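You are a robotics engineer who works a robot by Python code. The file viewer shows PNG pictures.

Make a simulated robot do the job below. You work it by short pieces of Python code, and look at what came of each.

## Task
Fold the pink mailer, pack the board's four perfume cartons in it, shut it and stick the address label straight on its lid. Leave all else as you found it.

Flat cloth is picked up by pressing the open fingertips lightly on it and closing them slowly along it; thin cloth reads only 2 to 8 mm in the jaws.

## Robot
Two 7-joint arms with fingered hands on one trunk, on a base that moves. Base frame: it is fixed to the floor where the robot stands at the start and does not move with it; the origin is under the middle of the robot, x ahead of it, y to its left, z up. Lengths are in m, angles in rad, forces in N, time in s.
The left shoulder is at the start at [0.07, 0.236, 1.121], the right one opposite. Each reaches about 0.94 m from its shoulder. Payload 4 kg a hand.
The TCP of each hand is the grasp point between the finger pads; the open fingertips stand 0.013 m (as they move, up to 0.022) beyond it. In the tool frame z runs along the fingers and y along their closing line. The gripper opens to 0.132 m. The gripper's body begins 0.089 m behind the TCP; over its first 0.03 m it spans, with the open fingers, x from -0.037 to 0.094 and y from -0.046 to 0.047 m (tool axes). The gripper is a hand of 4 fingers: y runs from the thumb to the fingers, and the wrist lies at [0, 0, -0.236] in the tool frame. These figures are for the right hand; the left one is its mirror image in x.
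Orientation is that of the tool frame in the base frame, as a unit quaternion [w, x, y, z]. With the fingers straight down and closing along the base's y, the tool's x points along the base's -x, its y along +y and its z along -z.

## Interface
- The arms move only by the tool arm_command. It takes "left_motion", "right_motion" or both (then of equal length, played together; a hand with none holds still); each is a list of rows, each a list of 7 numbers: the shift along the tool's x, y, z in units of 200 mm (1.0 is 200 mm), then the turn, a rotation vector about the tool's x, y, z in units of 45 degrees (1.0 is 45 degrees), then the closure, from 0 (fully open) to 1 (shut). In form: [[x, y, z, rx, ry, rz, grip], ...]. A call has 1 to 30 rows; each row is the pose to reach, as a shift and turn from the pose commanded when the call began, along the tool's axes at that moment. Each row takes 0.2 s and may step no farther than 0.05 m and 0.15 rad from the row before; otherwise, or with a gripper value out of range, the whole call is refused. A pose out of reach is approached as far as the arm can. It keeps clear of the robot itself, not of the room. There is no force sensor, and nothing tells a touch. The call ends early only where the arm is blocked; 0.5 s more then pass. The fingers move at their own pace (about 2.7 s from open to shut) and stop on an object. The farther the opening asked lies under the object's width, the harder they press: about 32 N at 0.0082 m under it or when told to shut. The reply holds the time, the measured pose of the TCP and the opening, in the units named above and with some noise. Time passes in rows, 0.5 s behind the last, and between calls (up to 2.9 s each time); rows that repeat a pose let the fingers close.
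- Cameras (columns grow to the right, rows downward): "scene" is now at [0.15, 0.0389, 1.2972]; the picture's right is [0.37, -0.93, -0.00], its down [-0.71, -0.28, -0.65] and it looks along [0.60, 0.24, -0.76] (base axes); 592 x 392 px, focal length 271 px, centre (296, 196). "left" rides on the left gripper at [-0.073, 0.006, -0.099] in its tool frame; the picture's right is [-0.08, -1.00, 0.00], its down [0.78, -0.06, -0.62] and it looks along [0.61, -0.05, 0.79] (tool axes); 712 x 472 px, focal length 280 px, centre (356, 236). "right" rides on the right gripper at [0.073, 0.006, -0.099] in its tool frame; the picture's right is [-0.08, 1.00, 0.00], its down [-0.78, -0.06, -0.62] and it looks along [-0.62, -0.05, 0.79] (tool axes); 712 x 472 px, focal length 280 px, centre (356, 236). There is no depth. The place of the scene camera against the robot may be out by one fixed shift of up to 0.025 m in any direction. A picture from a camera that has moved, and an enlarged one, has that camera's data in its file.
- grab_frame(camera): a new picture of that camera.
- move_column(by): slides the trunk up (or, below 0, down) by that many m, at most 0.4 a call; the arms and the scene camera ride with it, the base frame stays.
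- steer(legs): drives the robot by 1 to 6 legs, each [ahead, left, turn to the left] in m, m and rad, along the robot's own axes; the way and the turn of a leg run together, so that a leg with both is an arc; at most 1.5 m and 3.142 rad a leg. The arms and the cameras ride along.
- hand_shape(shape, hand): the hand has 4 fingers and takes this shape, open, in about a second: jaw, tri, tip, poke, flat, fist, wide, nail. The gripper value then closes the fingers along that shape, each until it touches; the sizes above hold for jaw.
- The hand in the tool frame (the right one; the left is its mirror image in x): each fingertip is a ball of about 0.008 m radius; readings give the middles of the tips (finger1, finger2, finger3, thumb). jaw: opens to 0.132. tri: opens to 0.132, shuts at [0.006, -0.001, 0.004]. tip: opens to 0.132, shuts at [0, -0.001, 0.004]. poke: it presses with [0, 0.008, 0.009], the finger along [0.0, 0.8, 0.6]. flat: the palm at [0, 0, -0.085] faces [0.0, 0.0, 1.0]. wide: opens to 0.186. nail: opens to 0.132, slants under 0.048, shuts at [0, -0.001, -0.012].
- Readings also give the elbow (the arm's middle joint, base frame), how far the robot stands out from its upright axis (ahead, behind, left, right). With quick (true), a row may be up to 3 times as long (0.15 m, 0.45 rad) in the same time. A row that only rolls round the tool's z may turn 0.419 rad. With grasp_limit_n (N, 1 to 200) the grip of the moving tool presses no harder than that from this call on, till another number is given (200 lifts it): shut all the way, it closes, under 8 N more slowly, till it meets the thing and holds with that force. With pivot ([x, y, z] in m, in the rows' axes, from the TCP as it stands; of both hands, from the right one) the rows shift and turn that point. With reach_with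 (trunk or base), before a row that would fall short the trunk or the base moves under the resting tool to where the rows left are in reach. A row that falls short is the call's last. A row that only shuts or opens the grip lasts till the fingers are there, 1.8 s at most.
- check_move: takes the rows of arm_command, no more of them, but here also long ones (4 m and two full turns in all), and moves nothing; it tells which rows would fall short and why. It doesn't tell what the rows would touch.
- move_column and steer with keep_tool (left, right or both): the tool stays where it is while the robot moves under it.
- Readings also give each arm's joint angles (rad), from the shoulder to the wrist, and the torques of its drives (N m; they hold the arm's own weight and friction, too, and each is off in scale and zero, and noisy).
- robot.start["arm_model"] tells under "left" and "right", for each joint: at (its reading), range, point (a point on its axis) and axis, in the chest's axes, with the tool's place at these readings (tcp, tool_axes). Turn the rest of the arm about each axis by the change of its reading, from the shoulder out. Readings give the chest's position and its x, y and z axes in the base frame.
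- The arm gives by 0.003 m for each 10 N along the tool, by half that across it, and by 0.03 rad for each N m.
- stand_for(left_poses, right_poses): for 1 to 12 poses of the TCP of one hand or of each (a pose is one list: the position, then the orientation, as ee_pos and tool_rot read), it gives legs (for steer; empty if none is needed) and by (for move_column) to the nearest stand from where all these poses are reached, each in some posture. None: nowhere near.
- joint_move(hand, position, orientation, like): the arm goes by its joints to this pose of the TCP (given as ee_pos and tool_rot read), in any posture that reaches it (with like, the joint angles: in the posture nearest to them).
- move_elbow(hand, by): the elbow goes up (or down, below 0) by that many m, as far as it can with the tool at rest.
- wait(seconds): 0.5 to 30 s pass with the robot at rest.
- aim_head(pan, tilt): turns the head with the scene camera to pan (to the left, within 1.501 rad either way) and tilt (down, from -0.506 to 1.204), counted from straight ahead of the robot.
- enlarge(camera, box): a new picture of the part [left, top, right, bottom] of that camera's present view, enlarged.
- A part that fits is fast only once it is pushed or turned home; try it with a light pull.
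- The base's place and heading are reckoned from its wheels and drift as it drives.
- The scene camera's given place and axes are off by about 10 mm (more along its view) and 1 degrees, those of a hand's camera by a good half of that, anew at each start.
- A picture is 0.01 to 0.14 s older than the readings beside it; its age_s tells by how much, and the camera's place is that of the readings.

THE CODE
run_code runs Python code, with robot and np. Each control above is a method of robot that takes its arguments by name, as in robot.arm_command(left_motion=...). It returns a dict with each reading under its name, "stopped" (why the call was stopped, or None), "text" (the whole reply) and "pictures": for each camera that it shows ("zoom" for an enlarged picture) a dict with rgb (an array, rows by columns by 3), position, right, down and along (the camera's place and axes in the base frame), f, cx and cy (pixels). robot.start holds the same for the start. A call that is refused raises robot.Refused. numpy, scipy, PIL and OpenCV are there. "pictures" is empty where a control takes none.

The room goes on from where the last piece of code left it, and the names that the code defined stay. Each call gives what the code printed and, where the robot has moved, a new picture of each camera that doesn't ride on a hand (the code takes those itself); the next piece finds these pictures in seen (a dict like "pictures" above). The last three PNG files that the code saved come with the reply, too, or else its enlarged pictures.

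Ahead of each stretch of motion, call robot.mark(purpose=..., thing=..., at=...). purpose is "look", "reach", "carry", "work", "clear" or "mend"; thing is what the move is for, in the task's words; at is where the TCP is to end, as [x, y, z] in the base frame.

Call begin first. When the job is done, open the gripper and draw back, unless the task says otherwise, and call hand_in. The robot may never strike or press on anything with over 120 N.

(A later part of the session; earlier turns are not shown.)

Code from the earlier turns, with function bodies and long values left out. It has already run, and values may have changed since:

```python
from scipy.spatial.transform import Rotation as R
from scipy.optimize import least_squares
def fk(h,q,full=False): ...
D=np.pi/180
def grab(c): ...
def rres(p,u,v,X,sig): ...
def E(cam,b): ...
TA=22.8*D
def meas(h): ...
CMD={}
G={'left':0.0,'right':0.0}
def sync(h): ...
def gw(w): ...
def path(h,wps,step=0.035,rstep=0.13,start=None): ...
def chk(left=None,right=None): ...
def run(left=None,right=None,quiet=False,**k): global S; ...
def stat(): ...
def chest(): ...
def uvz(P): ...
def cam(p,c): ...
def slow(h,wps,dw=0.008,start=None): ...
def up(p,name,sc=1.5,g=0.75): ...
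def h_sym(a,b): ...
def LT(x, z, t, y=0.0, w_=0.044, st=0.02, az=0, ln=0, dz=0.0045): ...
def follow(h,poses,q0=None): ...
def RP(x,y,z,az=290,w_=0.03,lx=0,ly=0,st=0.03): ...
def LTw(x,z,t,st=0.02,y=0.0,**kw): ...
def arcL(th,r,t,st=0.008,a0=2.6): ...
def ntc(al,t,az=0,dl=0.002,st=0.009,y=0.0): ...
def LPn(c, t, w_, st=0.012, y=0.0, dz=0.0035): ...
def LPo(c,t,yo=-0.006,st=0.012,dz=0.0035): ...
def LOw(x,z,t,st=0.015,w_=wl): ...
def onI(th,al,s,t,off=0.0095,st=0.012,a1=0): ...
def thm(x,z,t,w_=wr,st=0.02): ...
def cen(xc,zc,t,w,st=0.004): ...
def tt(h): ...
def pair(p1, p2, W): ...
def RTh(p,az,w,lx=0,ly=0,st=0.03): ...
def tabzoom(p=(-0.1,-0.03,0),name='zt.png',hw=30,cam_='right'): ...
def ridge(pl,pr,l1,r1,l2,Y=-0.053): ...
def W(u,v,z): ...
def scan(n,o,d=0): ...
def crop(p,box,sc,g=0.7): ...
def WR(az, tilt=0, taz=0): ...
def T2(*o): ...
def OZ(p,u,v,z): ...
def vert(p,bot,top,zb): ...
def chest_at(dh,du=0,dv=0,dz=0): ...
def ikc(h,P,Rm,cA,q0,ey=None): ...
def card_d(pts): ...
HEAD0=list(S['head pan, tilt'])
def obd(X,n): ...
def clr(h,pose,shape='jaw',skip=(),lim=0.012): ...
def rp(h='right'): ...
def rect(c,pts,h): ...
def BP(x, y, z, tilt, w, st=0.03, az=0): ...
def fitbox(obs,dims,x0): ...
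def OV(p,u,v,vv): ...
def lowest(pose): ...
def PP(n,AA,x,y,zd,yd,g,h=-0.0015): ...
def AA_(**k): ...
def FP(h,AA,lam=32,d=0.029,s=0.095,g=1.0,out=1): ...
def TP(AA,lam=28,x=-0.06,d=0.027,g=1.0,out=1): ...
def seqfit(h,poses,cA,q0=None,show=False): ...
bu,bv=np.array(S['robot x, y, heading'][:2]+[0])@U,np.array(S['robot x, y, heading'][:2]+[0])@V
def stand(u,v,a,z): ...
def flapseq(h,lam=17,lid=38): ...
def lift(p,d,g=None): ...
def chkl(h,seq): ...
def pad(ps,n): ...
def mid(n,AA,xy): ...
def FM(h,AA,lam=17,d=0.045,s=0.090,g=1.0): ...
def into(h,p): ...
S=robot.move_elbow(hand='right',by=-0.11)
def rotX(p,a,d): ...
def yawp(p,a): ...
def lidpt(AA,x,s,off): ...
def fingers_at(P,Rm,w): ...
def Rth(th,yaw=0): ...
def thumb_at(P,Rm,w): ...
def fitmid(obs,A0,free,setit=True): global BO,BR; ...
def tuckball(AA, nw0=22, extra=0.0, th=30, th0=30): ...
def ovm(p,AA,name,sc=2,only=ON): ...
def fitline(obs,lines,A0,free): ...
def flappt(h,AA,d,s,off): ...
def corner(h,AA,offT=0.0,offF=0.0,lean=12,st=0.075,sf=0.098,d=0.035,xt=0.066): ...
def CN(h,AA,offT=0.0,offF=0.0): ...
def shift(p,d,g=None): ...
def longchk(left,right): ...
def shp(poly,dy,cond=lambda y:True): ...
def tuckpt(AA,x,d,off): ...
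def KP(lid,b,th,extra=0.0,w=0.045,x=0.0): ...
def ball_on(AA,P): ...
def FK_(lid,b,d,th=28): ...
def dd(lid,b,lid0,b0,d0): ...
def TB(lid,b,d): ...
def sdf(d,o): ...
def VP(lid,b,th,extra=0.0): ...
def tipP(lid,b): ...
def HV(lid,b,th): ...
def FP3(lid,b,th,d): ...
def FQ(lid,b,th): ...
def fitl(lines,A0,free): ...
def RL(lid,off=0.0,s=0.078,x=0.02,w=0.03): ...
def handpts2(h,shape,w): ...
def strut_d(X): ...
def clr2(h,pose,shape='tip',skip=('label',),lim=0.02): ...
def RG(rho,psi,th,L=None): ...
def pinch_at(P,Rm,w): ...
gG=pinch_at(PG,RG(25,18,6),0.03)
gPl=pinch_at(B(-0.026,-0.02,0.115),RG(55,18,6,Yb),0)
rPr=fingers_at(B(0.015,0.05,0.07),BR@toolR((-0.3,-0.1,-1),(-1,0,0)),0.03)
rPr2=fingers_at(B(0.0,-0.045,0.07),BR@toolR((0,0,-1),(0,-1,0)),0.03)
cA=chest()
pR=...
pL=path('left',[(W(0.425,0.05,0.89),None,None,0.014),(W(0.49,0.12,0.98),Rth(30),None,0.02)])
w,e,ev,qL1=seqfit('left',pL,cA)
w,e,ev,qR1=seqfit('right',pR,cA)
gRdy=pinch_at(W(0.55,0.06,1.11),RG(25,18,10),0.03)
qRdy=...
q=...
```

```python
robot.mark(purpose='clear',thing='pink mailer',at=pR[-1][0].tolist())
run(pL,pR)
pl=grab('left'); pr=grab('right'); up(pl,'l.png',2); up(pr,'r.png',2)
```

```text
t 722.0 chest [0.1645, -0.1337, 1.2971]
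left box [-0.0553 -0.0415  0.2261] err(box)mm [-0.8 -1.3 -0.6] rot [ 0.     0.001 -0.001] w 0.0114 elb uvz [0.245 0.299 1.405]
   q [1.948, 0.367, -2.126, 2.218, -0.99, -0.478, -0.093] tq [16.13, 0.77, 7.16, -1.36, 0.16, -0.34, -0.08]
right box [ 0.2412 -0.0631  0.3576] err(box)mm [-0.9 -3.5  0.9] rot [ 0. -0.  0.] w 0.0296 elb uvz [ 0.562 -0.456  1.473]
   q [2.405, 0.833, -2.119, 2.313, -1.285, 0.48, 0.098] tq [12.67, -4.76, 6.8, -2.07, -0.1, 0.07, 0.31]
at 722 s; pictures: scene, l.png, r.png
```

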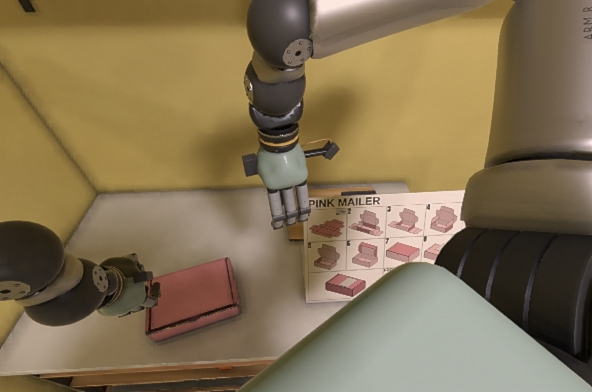

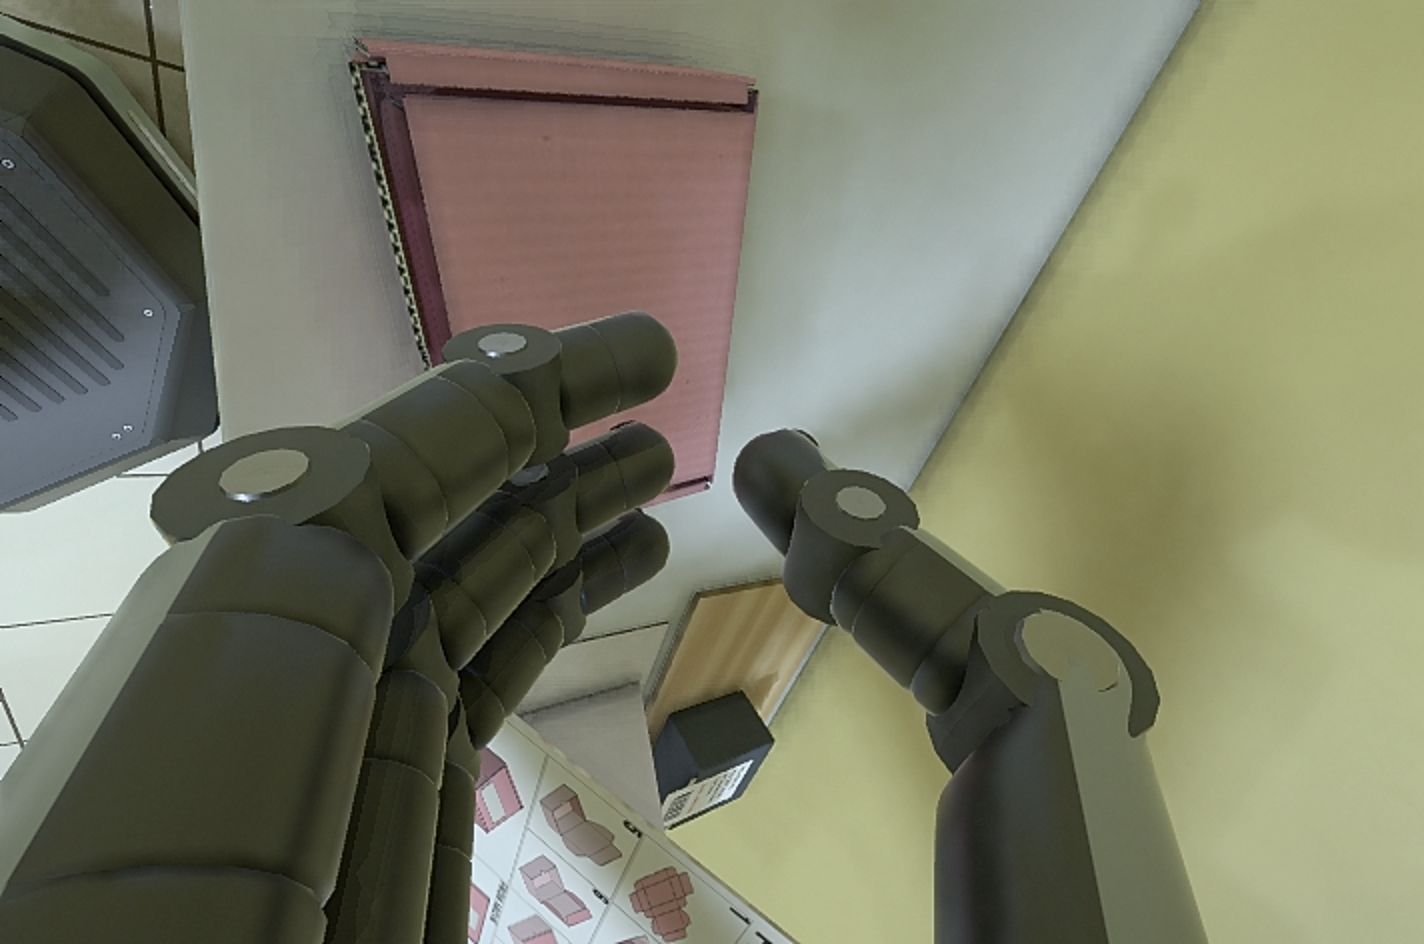

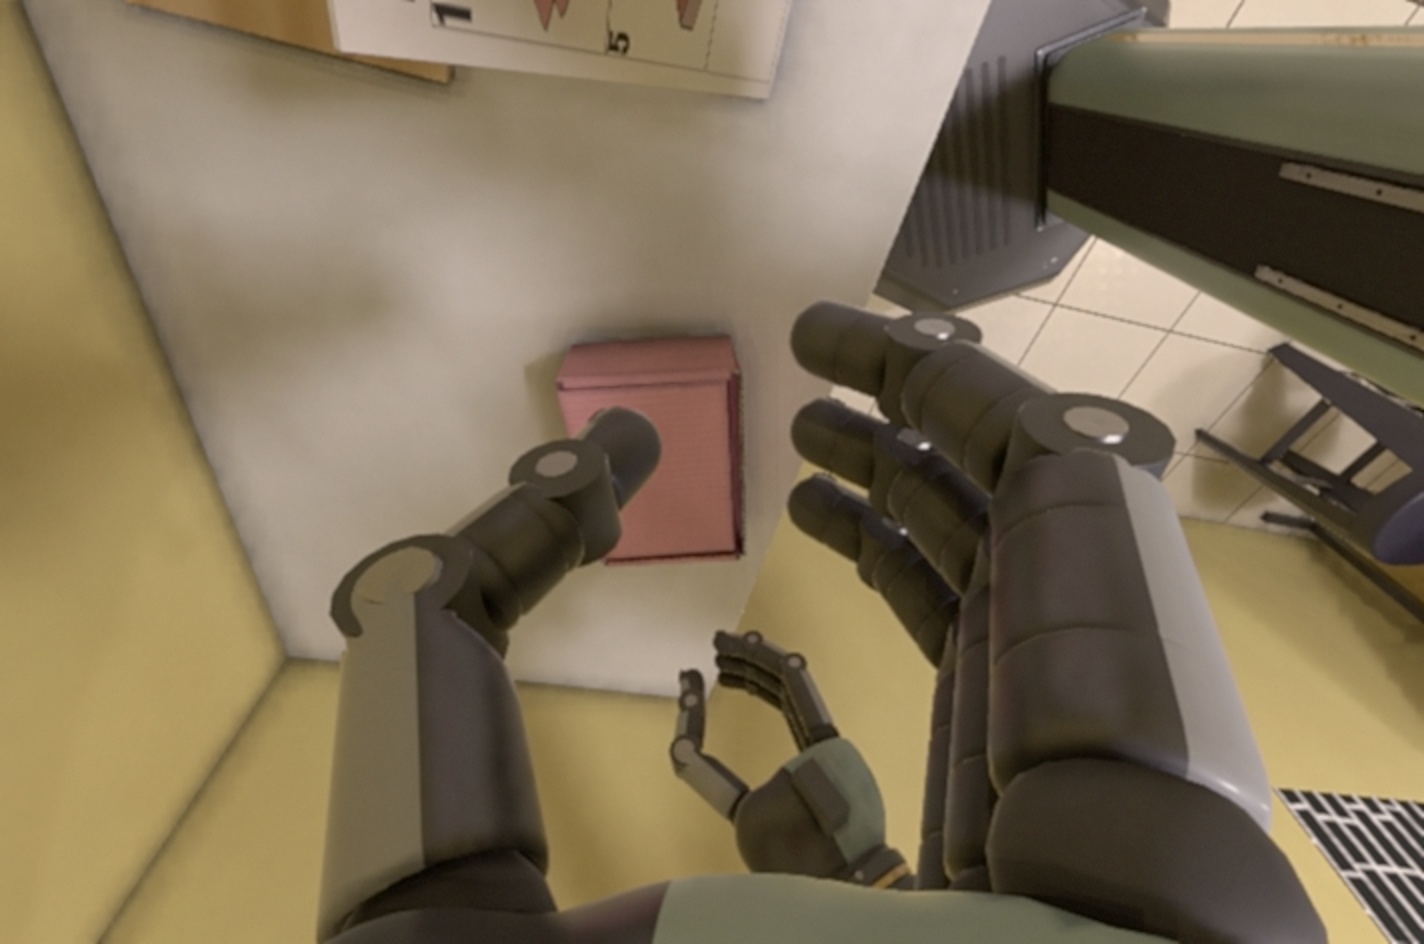

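```python
z1=E('left',[150,0,420,180]); z2=E('scene',[135,245,265,350]); z3=E('scene',[300,235,440,310])
up(z1,'a.png',1.5); up(z2,'b.png',1.5); up(z3,'c.png',1.5)
```

```text
at 722 s; pictures: a.png, b.png, c.png
```

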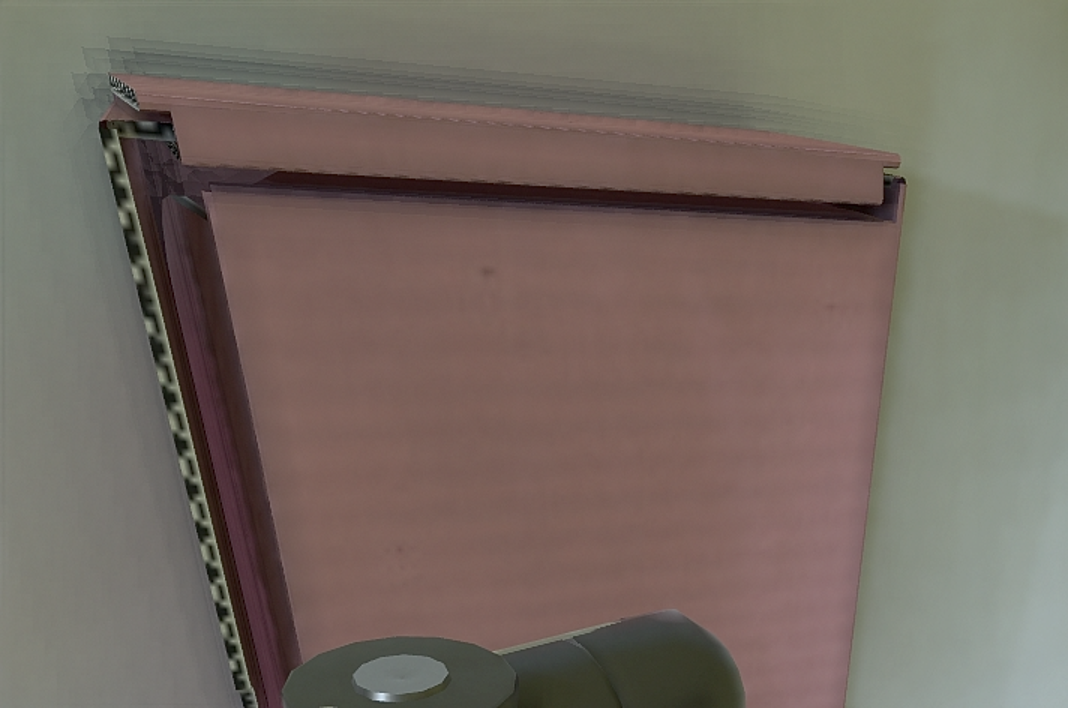

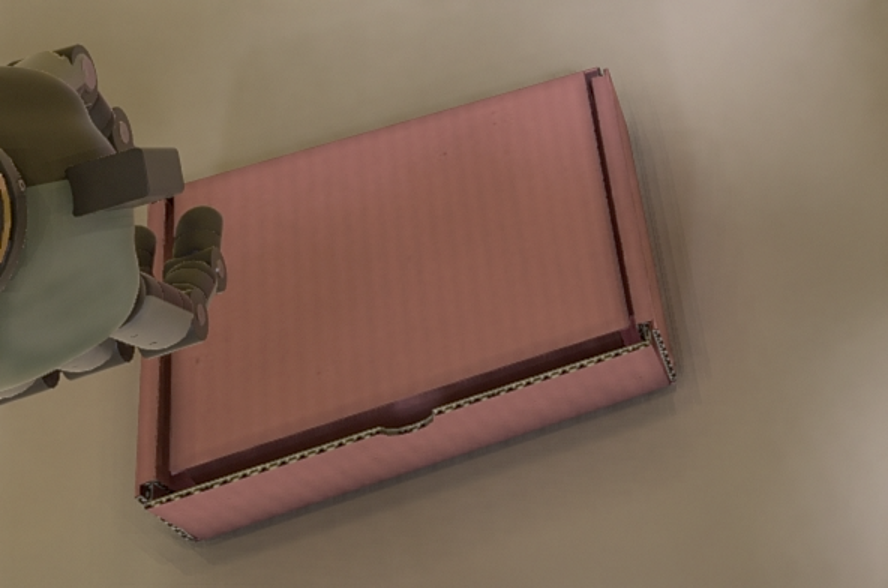

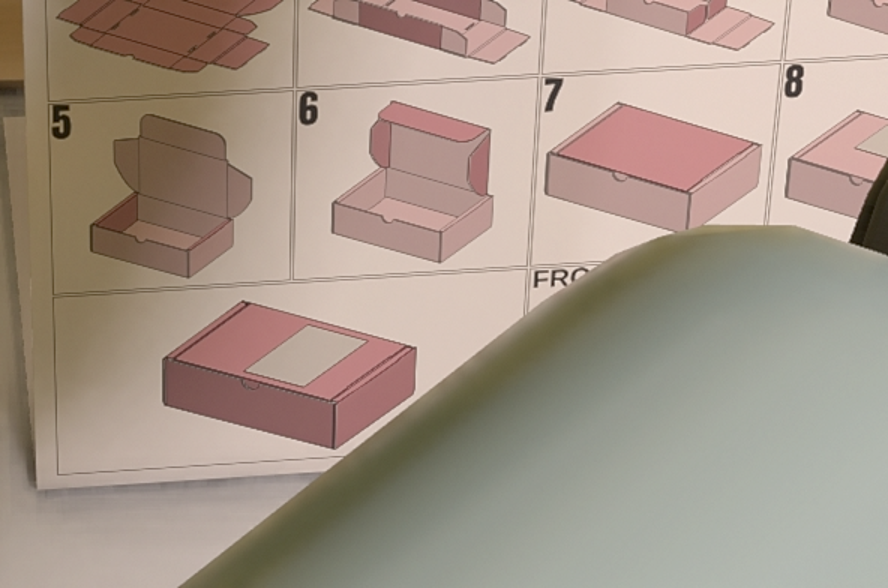

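```python
cA=chest(); qL1=np.array(S['left_joint angles'])
gRdy=pinch_at(W(0.58,0.06,1.09),RG(25,-12,14),0.03)
q=[1.39,0.2,-1.81,0.93,-0.03,1.71,1.63]
for a_ in (32,22,12,2,-10,-22):
    q,ep,er,pts=ikc('left',gRdy[0],gRdy[1],stand(bu,bv,a_,1.30),q); print(a_,q.round(2),round(ep,4),uvz(pts[3]))
    if a_==32: qRdy=q
for f in np.linspace(0,1,9):
    q=qL1+(qRdy-qL1)*f; p,r,pts,_=fk('left',q,True); print(uvz(cA[0]+cA[1]@p),'elb',uvz(cA[0]+cA[1]@pts[3]),'wr',uvz(cA[0]+cA[1]@pts[5]))
```

```text
32 [ 1.46  0.46 -1.62  1.22 -0.8   1.11  1.13] 0.0 [0.237 0.326 1.264]
22 [ 1.39  0.77 -1.51  1.44 -0.79  1.01  1.17] 0.0 [0.239 0.358 1.253]
12 [ 1.27  1.06 -1.39  1.62 -0.77  0.96  1.21] 0.0 [0.241 0.376 1.248]
2 [ 1.01  1.34 -1.16  1.76 -0.71  0.95  1.24] 0.0 [0.242 0.383 1.256]
-10 [ 0.66  1.74 -1.1   1.9  -0.19  1.03  1.45] 0.0 [0.257 0.372 1.335]
-22 [ 0.51  2.04 -1.41  1.95  0.47  1.07  1.67] 0.0 [0.315 0.324 1.416]
[0.487 0.12  0.981] elb [0.247 0.3   1.405] wr [0.373 0.087 1.186]
[0.497 0.103 0.968] elb [0.249 0.305 1.387] wr [0.409 0.094 1.187]
[0.507 0.083 0.963] elb [0.25  0.309 1.369] wr [0.444 0.106 1.189]
[0.519 0.062 0.966] elb [0.25  0.313 1.351] wr [0.475 0.123 1.191]
[0.531 0.045 0.979] elb [0.25  0.317 1.333] wr [0.502 0.147 1.191]
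[0.545 0.035 1.   ] elb [0.248 0.32  1.315] wr [0.526 0.176 1.189]
[0.559 0.033 1.027] elb [0.246 0.323 1.297] wr [0.544 0.209 1.183]
[0.571 0.042 1.057] elb [0.242 0.325 1.279] wr [0.556 0.247 1.174]
[0.58  0.064 1.089] elb [0.238 0.326 1.261] wr [0.561 0.288 1.161]
at 722 s; pictures: none, as the robot has not moved
```

```python
gRdy=pinch_at(W(0.66,-0.01,1.09),RG(25,0,12),0.0114)
q=[1.39,0.2,-1.81,0.93,-0.03,1.71,1.63]
for a_ in (32,22,12,2,-10,-22):
    q,ep,er,pts=ikc('left',gRdy[0],gRdy[1],stand(bu,bv,a_,1.30),q); print(a_,q.round(2),round(ep,4),uvz(pts[3]))
    if a_==32: qRdy=q
for f in np.linspace(0,1,9):
    q=qL1+(qRdy-qL1)*f; p,r,pts,_=fk('left',q,True); print(uvz(cA[0]+cA[1]@p),'elb',uvz(cA[0]+cA[1]@pts[3]),'wr',uvz(cA[0]+cA[1]@pts[5]))
```

```text
32 [ 1.43 -0.   -1.9   0.59 -0.06  1.57  1.65] 0.0 [0.338 0.203 1.241]
22 [ 1.46  0.31 -1.76  0.89 -0.62  1.4   1.17] 0.0 [0.357 0.254 1.259]
12 [ 1.4   0.63 -1.59  1.13 -0.77  1.25  1.09] 0.0 [0.365 0.293 1.249]
2 [ 1.29  0.94 -1.45  1.35 -0.76  1.16  1.12] 0.0 [0.369 0.319 1.241]
-10 [ 1.    1.29 -1.17  1.54 -0.69  1.13  1.17] 0.0 [0.371 0.331 1.244]
-22 [ 0.57  1.68 -1.11  1.69  0.08  1.19  1.59] 0.0 [0.385 0.322 1.316]
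[0.487 0.12  0.981] elb [0.247 0.3   1.405] wr [0.373 0.087 1.186]
[0.517 0.083 0.957] elb [0.264 0.292 1.387] wr [0.432 0.087 1.177]
[0.551 0.041 0.949] elb [0.28  0.283 1.367] wr [0.487 0.092 1.171]
[0.587 0.001 0.958] elb [0.294 0.272 1.346] wr [0.538 0.103 1.166]
[ 0.621 -0.029  0.981] elb [0.306 0.261 1.325] wr [0.583 0.119 1.162]
[ 0.649 -0.045  1.012] elb [0.317 0.248 1.303] wr [0.622 0.14  1.157]
[ 0.667 -0.045  1.044] elb [0.326 0.234 1.282] wr [0.651 0.165 1.151]
[ 0.671 -0.031  1.071] elb [0.333 0.219 1.26 ] wr [0.672 0.194 1.143]
[ 0.661 -0.006  1.089] elb [0.338 0.203 1.238] wr [0.682 0.225 1.133]
at 722 s; pictures: none, as the robot has not moved
```

```python
gRdy=pinch_at(W(0.64,0.0,1.09),RG(25,0,12),0.0114)
qRdy,ep,er,pts=ikc('left',gRdy[0],gRdy[1],cA,[1.45,0.1,-1.75,0.8,-0.6,1.4,1.2]); print(qRdy.round(2),ep,uvz(pts[3]))
def wq(Rm): 
    x,y,z,w=R.from_matrix(Rm).as_quat(); return [float(w),float(x),float(y),float(z)]
robot.mark(purpose='reach',thing='address label',at=gG[0].tolist())
S=robot.joint_move(hand='left',position=gRdy[0].tolist(),orientation=wq(gRdy[1]),like=[float(a) for a in qRdy])
print(S['stopped']); CMD['left']=(gRdy[0],gRdy[1]); stat()
pl=grab('left'); up(pl,'l.png',2); plR=pl
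```

```text
[ 1.47  0.1  -1.88  0.76 -0.23  1.51  1.49] 2.329426617570521e-06 [0.322 0.234 1.252]
None
t 725.8 chest [0.1656, -0.1332, 1.2976]
left box [0.0997 0.0718 0.3374] err(box)mm [ 0.6 -0.1 -1. ] rot [0.002 0.001 0.002] w 0.0114 elb uvz [0.318 0.238 1.253]
   q [1.477, 0.11, -1.874, 0.792, -0.267, 1.485, 1.461] tq [24.34, 0.65, 7.57, -1.15, 0.91, 0.66, -0.04]
right box [ 0.2413 -0.0626  0.3578] err(box)mm [-0.8 -3.1  1.1] rot [ 0. -0.  0.] w 0.0296 elb uvz [ 0.562 -0.458  1.48 ]
   q [2.416, 0.829, -2.135, 2.316, -1.272, 0.478, 0.101] tq [12.83, -5.05, 5.91, -2.22, -0.29, 0.14, 0.31]
at 726 s; pictures: scene, l.png
```

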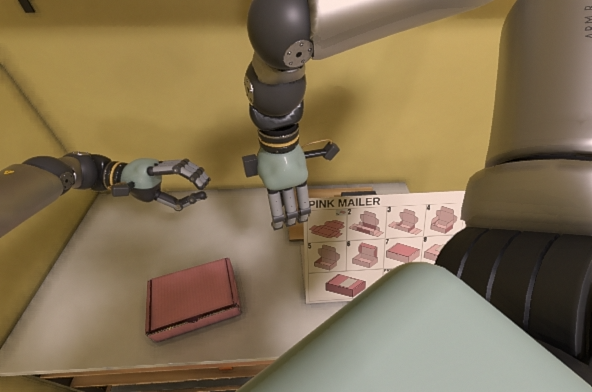

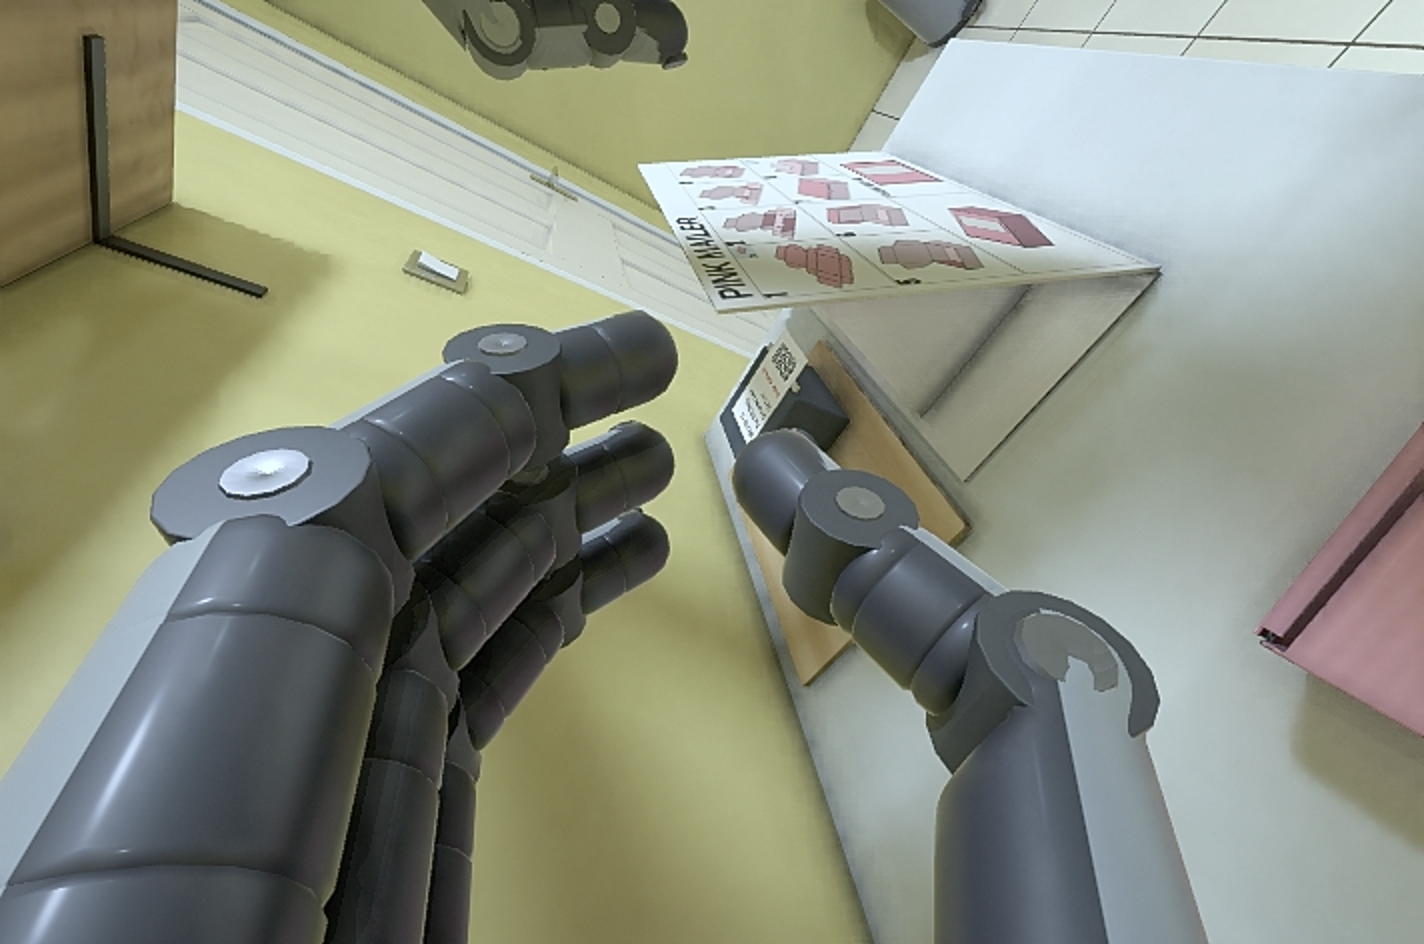

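```python
turn=(TA-22*D)-S['robot x, y, heading'][2]; print(turn)
S=robot.steer(legs=[[0,0,float(turn)]],keep_tool='left'); print(S['stopped'],S['robot x, y, heading'],S['time'])
sync('right'); stat(); print(uvz(meas('left')[0]),uvz(meas('right')[0]))
```

```text
-0.9420373659840453
None [0.1647, -0.1355, 0.031] 733.8
t 733.8 chest [0.1646, -0.1363, 1.2971]
left box [0.0912 0.0701 0.3388] err(box)mm [-7.9 -1.8  0.4] rot [-0.001 -0.001  0.015] w 0.0114 elb uvz [0.348 0.337 1.299]
   q [1.321, 1.735, -1.737, 1.763, -0.229, 1.187, 1.4] tq [6.01, 4.55, 9.55, 0.1, 1.09, 0.75, 0.0]
right box [ 0.5496 -0.3277  0.3558] err(box)mm [0. 0. 0.] rot [0. 0. 0.] w 0.0296 elb uvz [ 0.161 -0.719  1.478]
   q [2.417, 0.826, -2.135, 2.307, -1.274, 0.483, 0.096] tq [12.72, -4.79, 6.68, -2.23, -0.2, 0.09, 0.18]
[0.637 0.011 1.092] [ 0.384 -0.541  1.109]
at 734 s; pictures: scene
```

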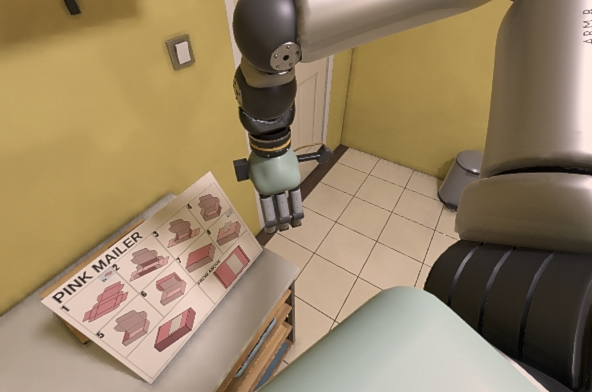

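```python
S=robot.aim_head(pan=HEAD0[0],tilt=HEAD0[1])
S=robot.move_column(by=-0.16); print(S['stopped'])
S=robot.hand_shape(shape='tip',hand='left'); print(S['stopped'],S['left_fingertips'],S['left_grip_width'])
G['left']=0.0; sync('left'); sync('right'); stat()
hd=S['robot x, y, heading'][2]; bu,bv=uvz(np.r_[S['robot x, y, heading'][:2],0])[:2]; print(bu,bv,(hd-TA)/D)
print(uvz(meas('left')[0]),uvz(meas('right')[0]))
pl=grab('left'); up(pl,'l.png',2); pl1=pl
```

```text
None
None [[-0.0228, 0.0943, -0.0059], [-0.0002, 0.0726, 0.0053], [0.0224, 0.0954, -0.0053], [-0.0007, -0.0728, 0.0054]] 0.1322
t 738.9 chest [0.1641, -0.1362, 1.1382]
left box [0.0904 0.0704 0.1781] err(box)mm [0. 0. 0.] rot [0. 0. 0.] w 0.1322 elb uvz [0.348 0.337 1.14 ]
   q [1.328, 1.731, -1.747, 1.759, -0.229, 1.189, 1.395] tq [5.91, 4.92, 9.74, 0.19, 1.14, 0.75, 0.02]
right box [ 0.5514 -0.3274  0.1967] err(box)mm [0. 0. 0.] rot [0. 0. 0.] w 0.0296 elb uvz [ 0.162 -0.719  1.315]
   q [2.41, 0.827, -2.135, 2.307, -1.274, 0.476, 0.096] tq [13.2, -5.07, 6.59, -2.29, -0.2, 0.1, 0.25]
0.099 -0.189 -21.023830835094447
[0.637 0.012 0.931] [ 0.385 -0.542  0.95 ]
at 739 s; pictures: scene, l.png
```

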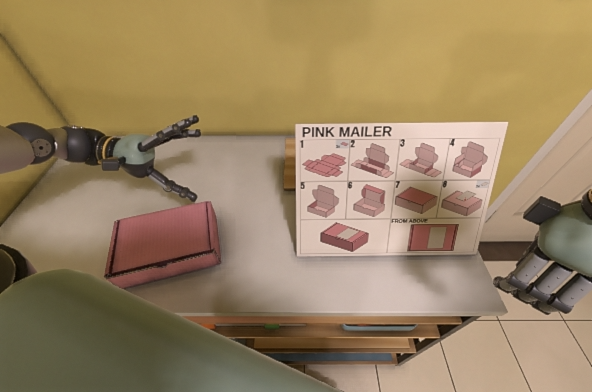

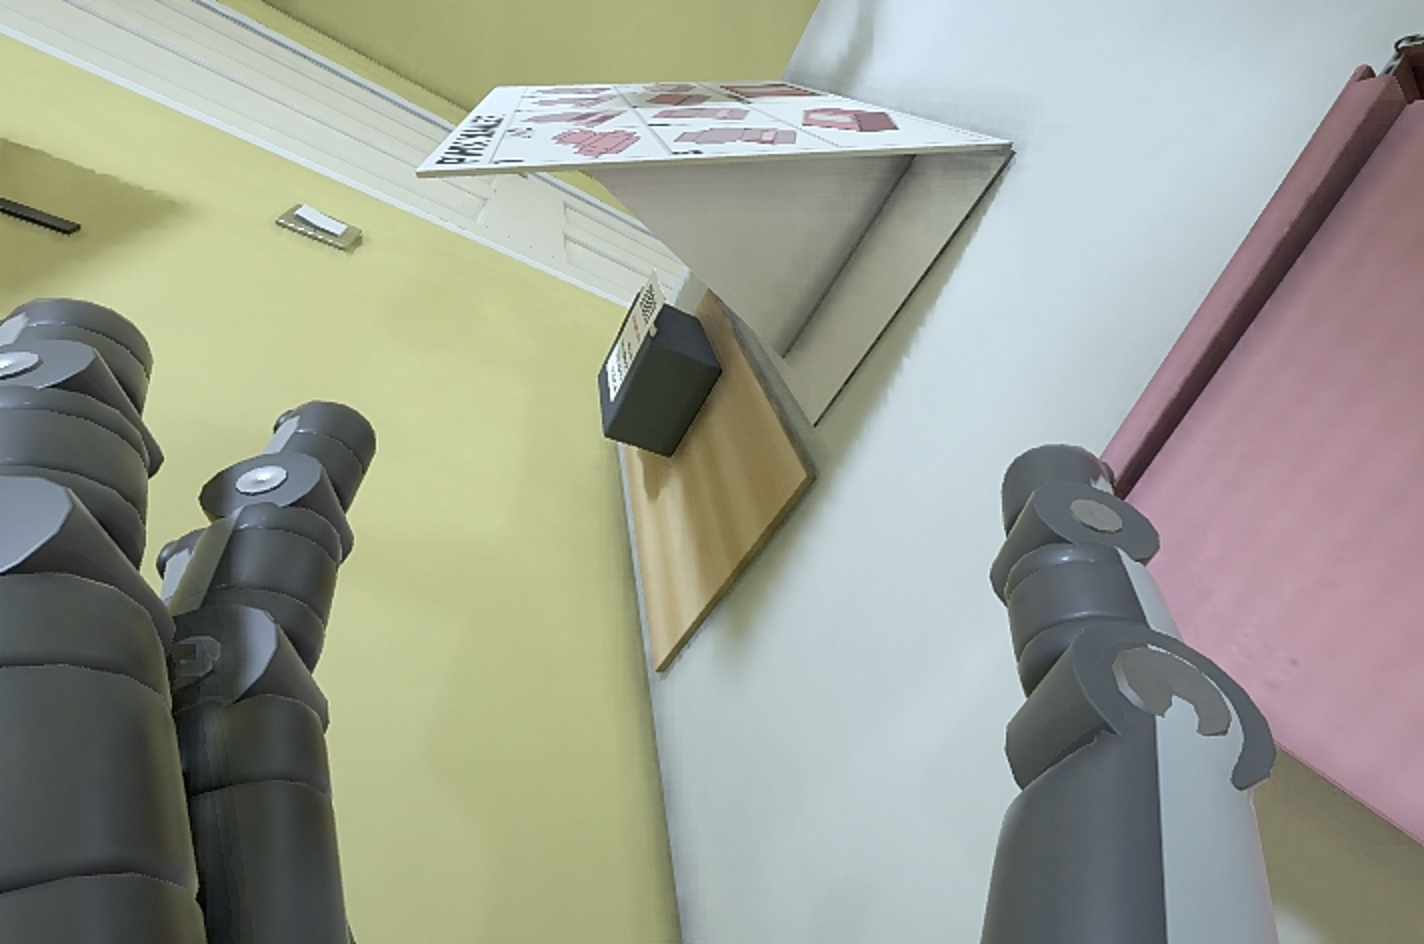

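```python
c1=cam(pl1,'l')
print('board FL',OZ(c1,812,474,0.762),'board BL',OZ(c1,657,668,0.762),'foot',OZ(c1,815,424,0.754),'strut foot',OZ(c1,783,358,0.754),'disp bottom FL',OZ(c1,721,371,0.762),'BL',OZ(c1,670,456,0.762))
zl1=E('left',[280,115,400,235]); up(zl1,'a.png',1.5)
zc=E('scene',[380,175,490,260]); up(zc,'b.png',1.5)
```

```text
board FL [ 0.725  -0.1641  0.762 ] board BL [ 0.9486 -0.165   0.762 ] foot [ 0.7092 -0.2033  0.754 ] strut foot [ 0.7034 -0.2875  0.754 ] disp bottom FL [ 0.76   -0.3537  0.762 ] BL [ 0.8642 -0.3518  0.762 ]
at 739 s; pictures: a.png, b.png
```

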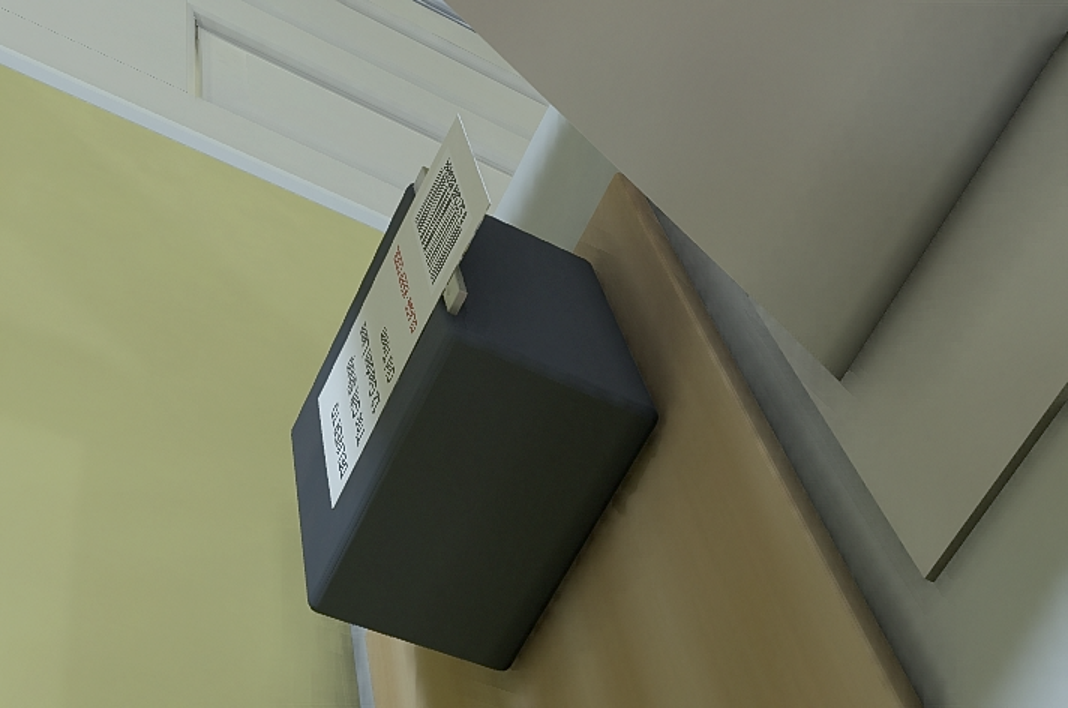

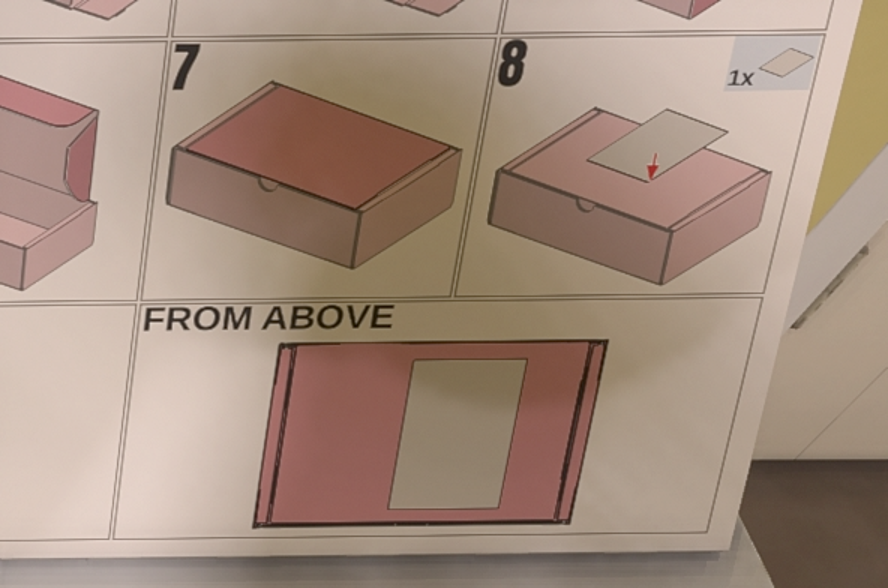

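```python
import cv2
src=np.float32([[280,344],[607,340],[571,523],[254,527]]); dst=np.float32([[-0.1105,0.071],[0.1105,0.071],[0.1105,-0.071],[-0.1105,-0.071]])
Hh=cv2.getPerspectiveTransform(src,dst); print(cv2.perspectiveTransform(np.float32([[[414,360],[527,359],[499,508],[388,509]]]),Hh).round(4))
cz1=cam(zl1,'l')
k=2/1.5
for nm,(a,b) in dict(nl=(490,207),nr=(458,114),fl=(332,508),fr=(318,399)).items(): print(nm,OZ(cz1,a*k,b*k,0.838))
DR=np.array([0.0,0.015,0.0])
_clr2=clr2
def clrD(h,pose,shape='tip',skip=('label',),lim=0.02): return _clr2(h,(pose[0]-W(*DR),pose[1],pose[2]),shape,skip,lim)
PG=W(0.7315,-0.400,0.840)+W(*DR)
gG=pinch_at(PG,RG(25,18,6),0.034); gPre=shift(lift(gG,0.10),(0,0,0.008))
pA=slow('left',[(W(0.735,-0.115,0.895),RG(25,10,10),gw(0.085),0.035),(*gPre,0.028)],dw=0.0095)
print(len(pA))
for p in pA: print(uvz(p[0]),clrD('left',p,lim=0.04))
seqfit('left',pA[::2]+[gPre,gG],chest(),show=True); chk(pA)
```

```text
[[[-0.018   0.0577]
  [ 0.0587  0.0574]
  [ 0.0582 -0.0583]
  [-0.019  -0.058 ]]]
nl [ 0.7232 -0.3591  0.838 ]
nr [ 0.723  -0.4317  0.838 ]
fl [ 0.8337 -0.362   0.838 ]
fr [ 0.8337 -0.4326  0.838 ]
12
[ 0.656 -0.013  0.924] []
[ 0.676 -0.039  0.917] []
[ 0.696 -0.064  0.91 ] []
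[ 0.715 -0.09   0.902] []
[ 0.735 -0.115  0.895] []
[ 0.739 -0.139  0.888] []
[ 0.744 -0.164  0.881] []
[ 0.748 -0.188  0.874] []
[ 0.752 -0.213  0.867] []
[ 0.757 -0.237  0.859] []
[ 0.761 -0.262  0.852] [('board', 'th0', 33)]
[ 0.766 -0.286  0.845] [('board', 'th0', 26), ('table', 'wrist', 37)]
[ 0.49  1.63 -1.01  1.69  0.03  1.19  1.55] err 0.0000 0.000 elb [0.387 0.324 1.141] wr [0.681 0.218 0.964]
[ 0.61  1.34 -0.84  1.49 -0.63  1.19  1.14] err 0.0000 0.000 elb [0.435 0.289 1.067] wr [0.735 0.167 0.939]
[ 0.98  1.14 -1.22  1.25 -0.67  1.26  1.07] err 0.0000 0.000 elb [0.494 0.234 1.052] wr [0.789 0.114 0.915]
[ 1.    1.   -1.24  1.16 -0.66  1.26  1.06] err 0.0000 0.000 elb [0.517 0.198 1.033] wr [0.804 0.064 0.893]
[ 1.04  0.86 -1.29  1.03 -0.63  1.28  1.05] err 0.0000 0.000 elb [0.537 0.154 1.019] wr [0.819 0.014 0.87 ]
[ 1.07  0.71 -1.37  0.87 -0.51  1.34  1.11] err 0.0000 0.000 elb [0.553 0.103 1.007] wr [ 0.834 -0.037  0.848]
[ 1.08  0.63 -1.43  0.79 -0.35  1.38  1.23] err 0.0000 0.000 elb [0.558 0.077 1.   ] wr [ 0.842 -0.063  0.837]
[ 1.03  0.49 -1.27  0.82 -0.58  1.17  1.04] err 0.0000 0.000 elb [0.556 0.032 0.983] wr [ 0.81  -0.157  0.832]
every row is in reach
left fingertips at the last pose, as now bent (base frame): [[0.835, 0.041, 0.941], [0.848, 0.029, 0.912], [0.877, 0.043, 0.923], [0.79, 0.021, 0.778]]
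at 739 s; pictures: scene
```

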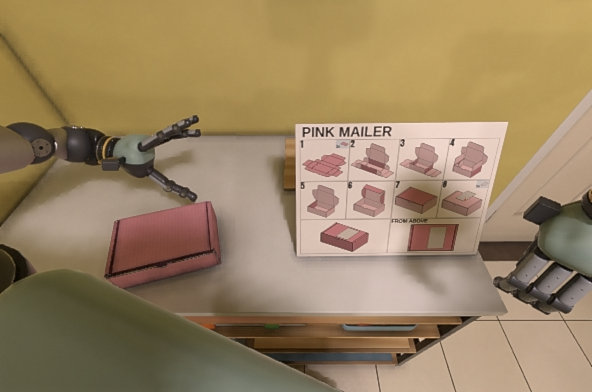

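```python
robot.mark(purpose='reach',thing='address label',at=gG[0].tolist())
run(pA); print(S['left_fingertips'])
pl2=grab('left'); up(pl2,'l.png',2)
```

```text
t 741.8 chest [0.1662, -0.1369, 1.1384]
left box [0.4125 0.1092 0.0913] err(box)mm [-0.5 -0.6 -0.6] rot [-0.001  0.005 -0.002] w 0.0373 elb uvz [0.552 0.089 0.996]
   q [1.065, 0.667, -1.536, 0.864, 0.101, 1.353, 1.597] tq [20.91, 5.02, 7.33, 0.98, 1.21, 0.51, -0.03]
right box [ 0.5509 -0.3278  0.197 ] err(box)mm [-0.5 -0.4  0.3] rot [ 0.002  0.002 -0.   ] w 0.0296 elb uvz [ 0.162 -0.719  1.315]
   q [2.414, 0.829, -2.133, 2.314, -1.274, 0.478, 0.101] tq [13.26, -4.22, 6.57, -1.62, -0.21, 0.15, 0.26]
[[-0.0232, 0.1014, -0.0112], [-0.0006, 0.0269, 0.0051], [0.0222, 0.1037, -0.013], [-0.0002, -0.0284, 0.0041]]
at 742 s; pictures: scene, l.png
```

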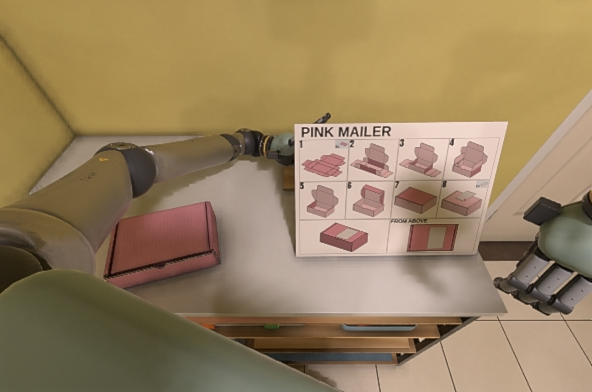

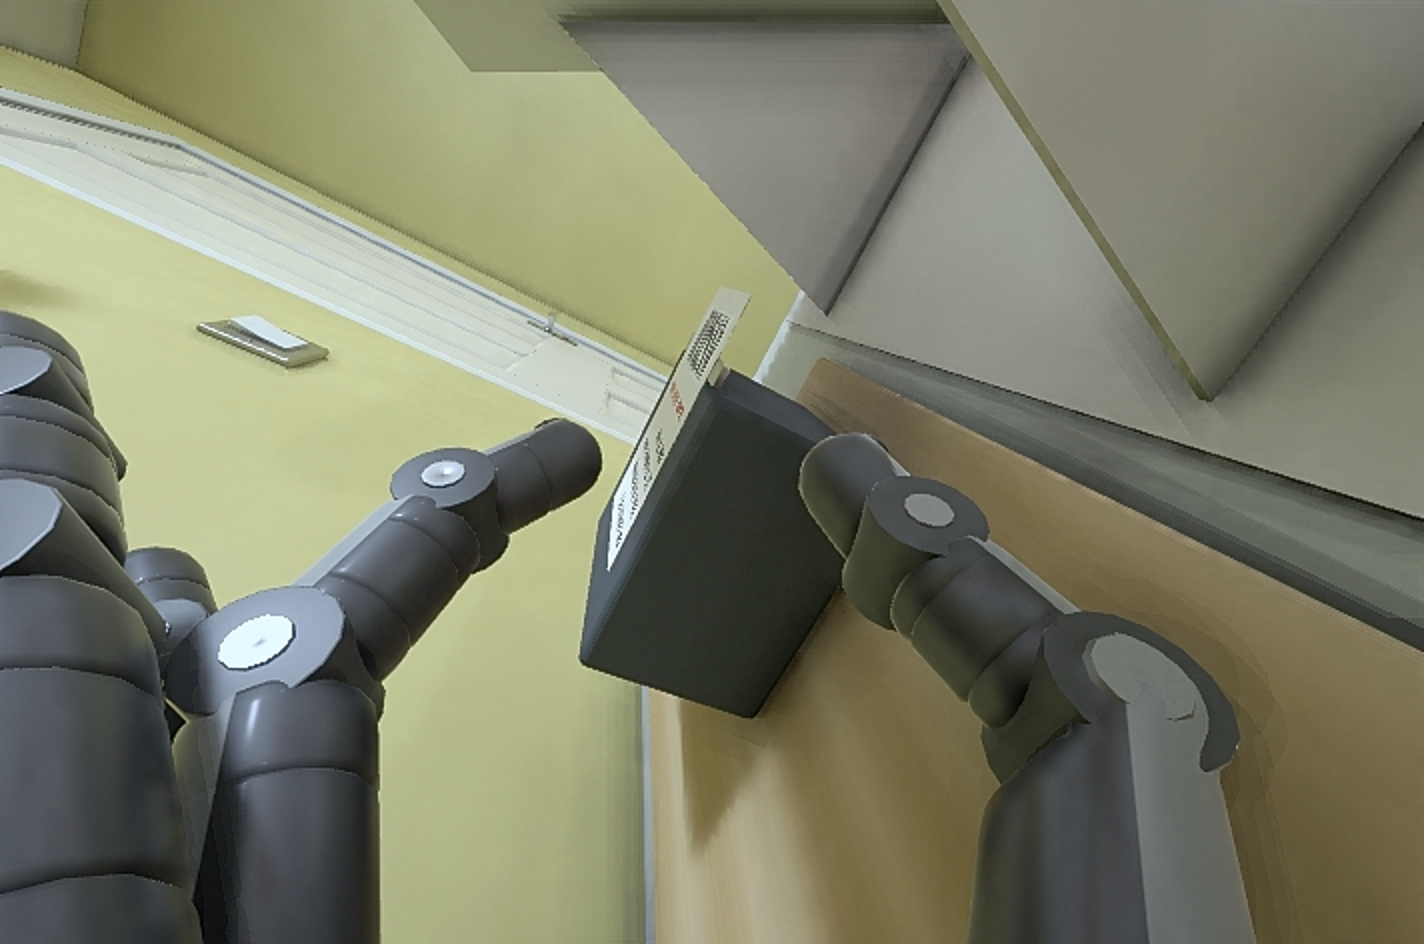

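```python
zl2=E('left',[270,130,420,300]); up(zl2,'a.png',1.5); print(zl2['rgb'].shape,zl1['rgb'].shape)
zl2b=E('left',[325,135,395,205]); up(zl2b,'b.png',1.5)
```

```text
(472, 712, 3) (472, 712, 3)
at 742 s; pictures: a.png, b.png
```

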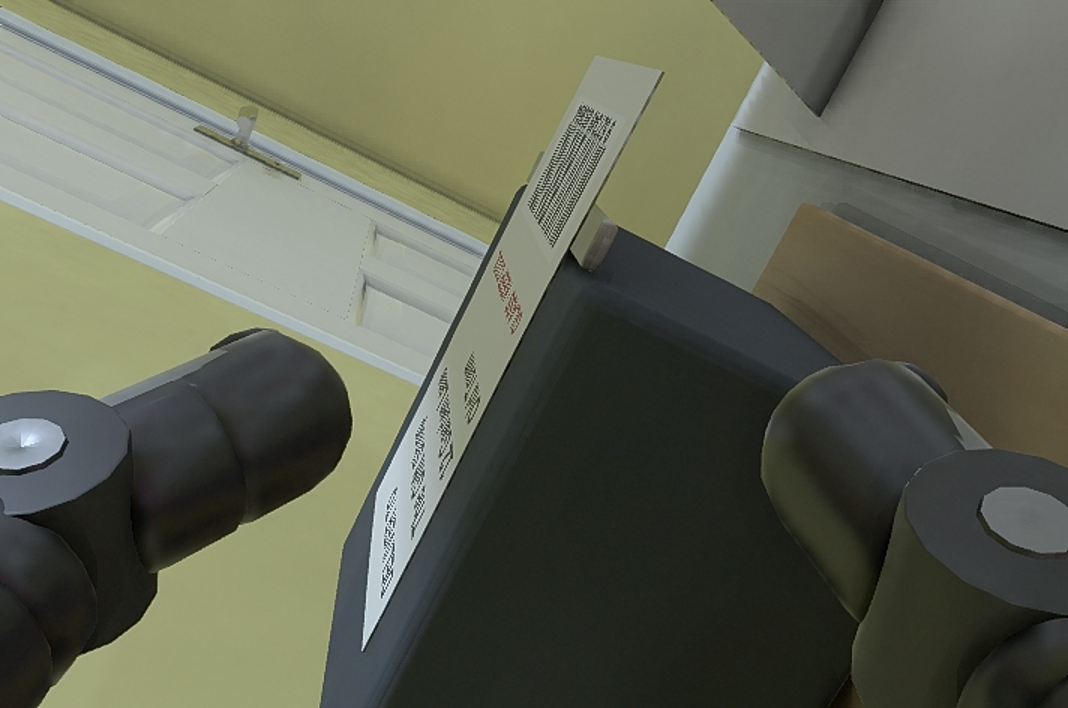

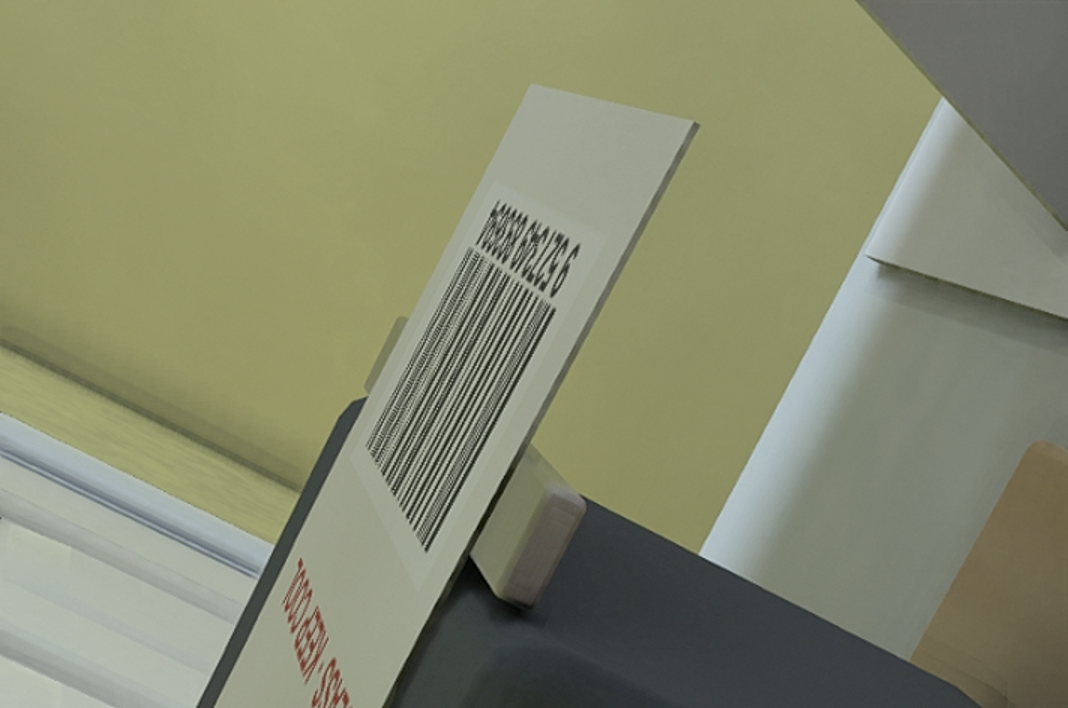

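```python
cz2=cam(zl2,'l'); cz2b=cam(zl2b,'l'); c2=cam(pl2,'l')
def o15(c,a,b): return (c,a*k,b*k)
print('nl',T2(o15(cz1,490,207),o15(cz2b,694,121)))
print('nr',T2(o15(cz1,458,114),o15(cz2b,531,84)))
print('fl',T2(o15(cz1,332,508),o15(cz2,362,651)))
print('fr',T2(o15(cz1,318,399),o15(cz2,376,492)))
print('bar front-left',T2(o15(cz1,467,294),o15(cz2b,583,503)))
print('strut foot',T2((c1,783,358),(c2,1212,399)))
print('disp BL bottom',T2((c1,670,456),(c2,757,717)))
print('board FR',T2(o15(cz1,619,172),o15(cz2,803,204)))
# rigid fit with known width
obsL=[(cz1,490,207,(0,0)),(cz1,458,114,(0,1)),(cz1,332,508,(1,0)),(cz1,318,399,(1,1)),(cz2b,694,121,(0,0)),(cz2b,531,84,(0,1)),(cz2,362,651,(1,0)),(cz2,376,492,(1,1))]
def fitlab(obs,Lf=None):
    def f(x):
        Lx=x[4] if Lf is None else Lf; a=x[3]; r=[]
        for c,a_,b_,(i,j) in obs:
            X=W(*x[:3])+i*Lx*W(np.cos(a),np.sin(a),0)+j*0.076*W(np.sin(a),-np.cos(a),0); r+=rres(c,a_*k,b_*k,X,0.001)
        return np.r_[r,(x[4]-0.115)*10]
    s=least_squares(f,[0.722,-0.37,0.839,0,0.115]); print(s.x.round(4),np.linalg.norm(s.fun[:-1].reshape(-1,3),axis=1).round(1)); return s.x
xa=fitlab(obsL); xb=fitlab(obsL[4:]); xc=fitlab(obsL[4:],0.116); xd=fitlab(obsL[:4],0.116)
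```

```text
nl (array([ 0.7266, -0.3689,  0.8363]), [0.0015, 0.0015])
nr (array([ 0.7273, -0.4461,  0.8353]), [0.0013, 0.0013])
fl (array([ 0.8259, -0.3496,  0.8421]), [0.0008, 0.0008])
fr (array([ 0.8293, -0.4233,  0.8406]), [0.0001, 0.0001])
bar front-left (array([ 0.7495, -0.3577,  0.834 ]), [0.0014, 0.0014])
strut foot (array([ 0.7038, -0.2913,  0.7527]), [0.001, 0.001])
disp BL bottom (array([ 0.8734, -0.3662,  0.7548]), [0.0001, 0.0001])
board FR (array([ 0.7344, -0.4994,  0.7577]), [0.0018, 0.0018])
[ 0.689  -0.2422  0.7824  0.184   0.1379] [35.3 53.2 49.5 46.4 71.5 51.1 45.  17.8]
[ 0.7159 -0.2202  0.8406  0.2804  0.0563] [22.5 11.5 12.3 28.4]
[ 0.6994 -0.295   0.8099  0.446   0.115 ] [26.3 14.8  6.7 29.8]
[ 0.6344 -0.0981  0.8302  0.1259  0.115 ] [13.9  8.5  4.5 12.8]
at 742 s; pictures: none, as the robot has not moved
```

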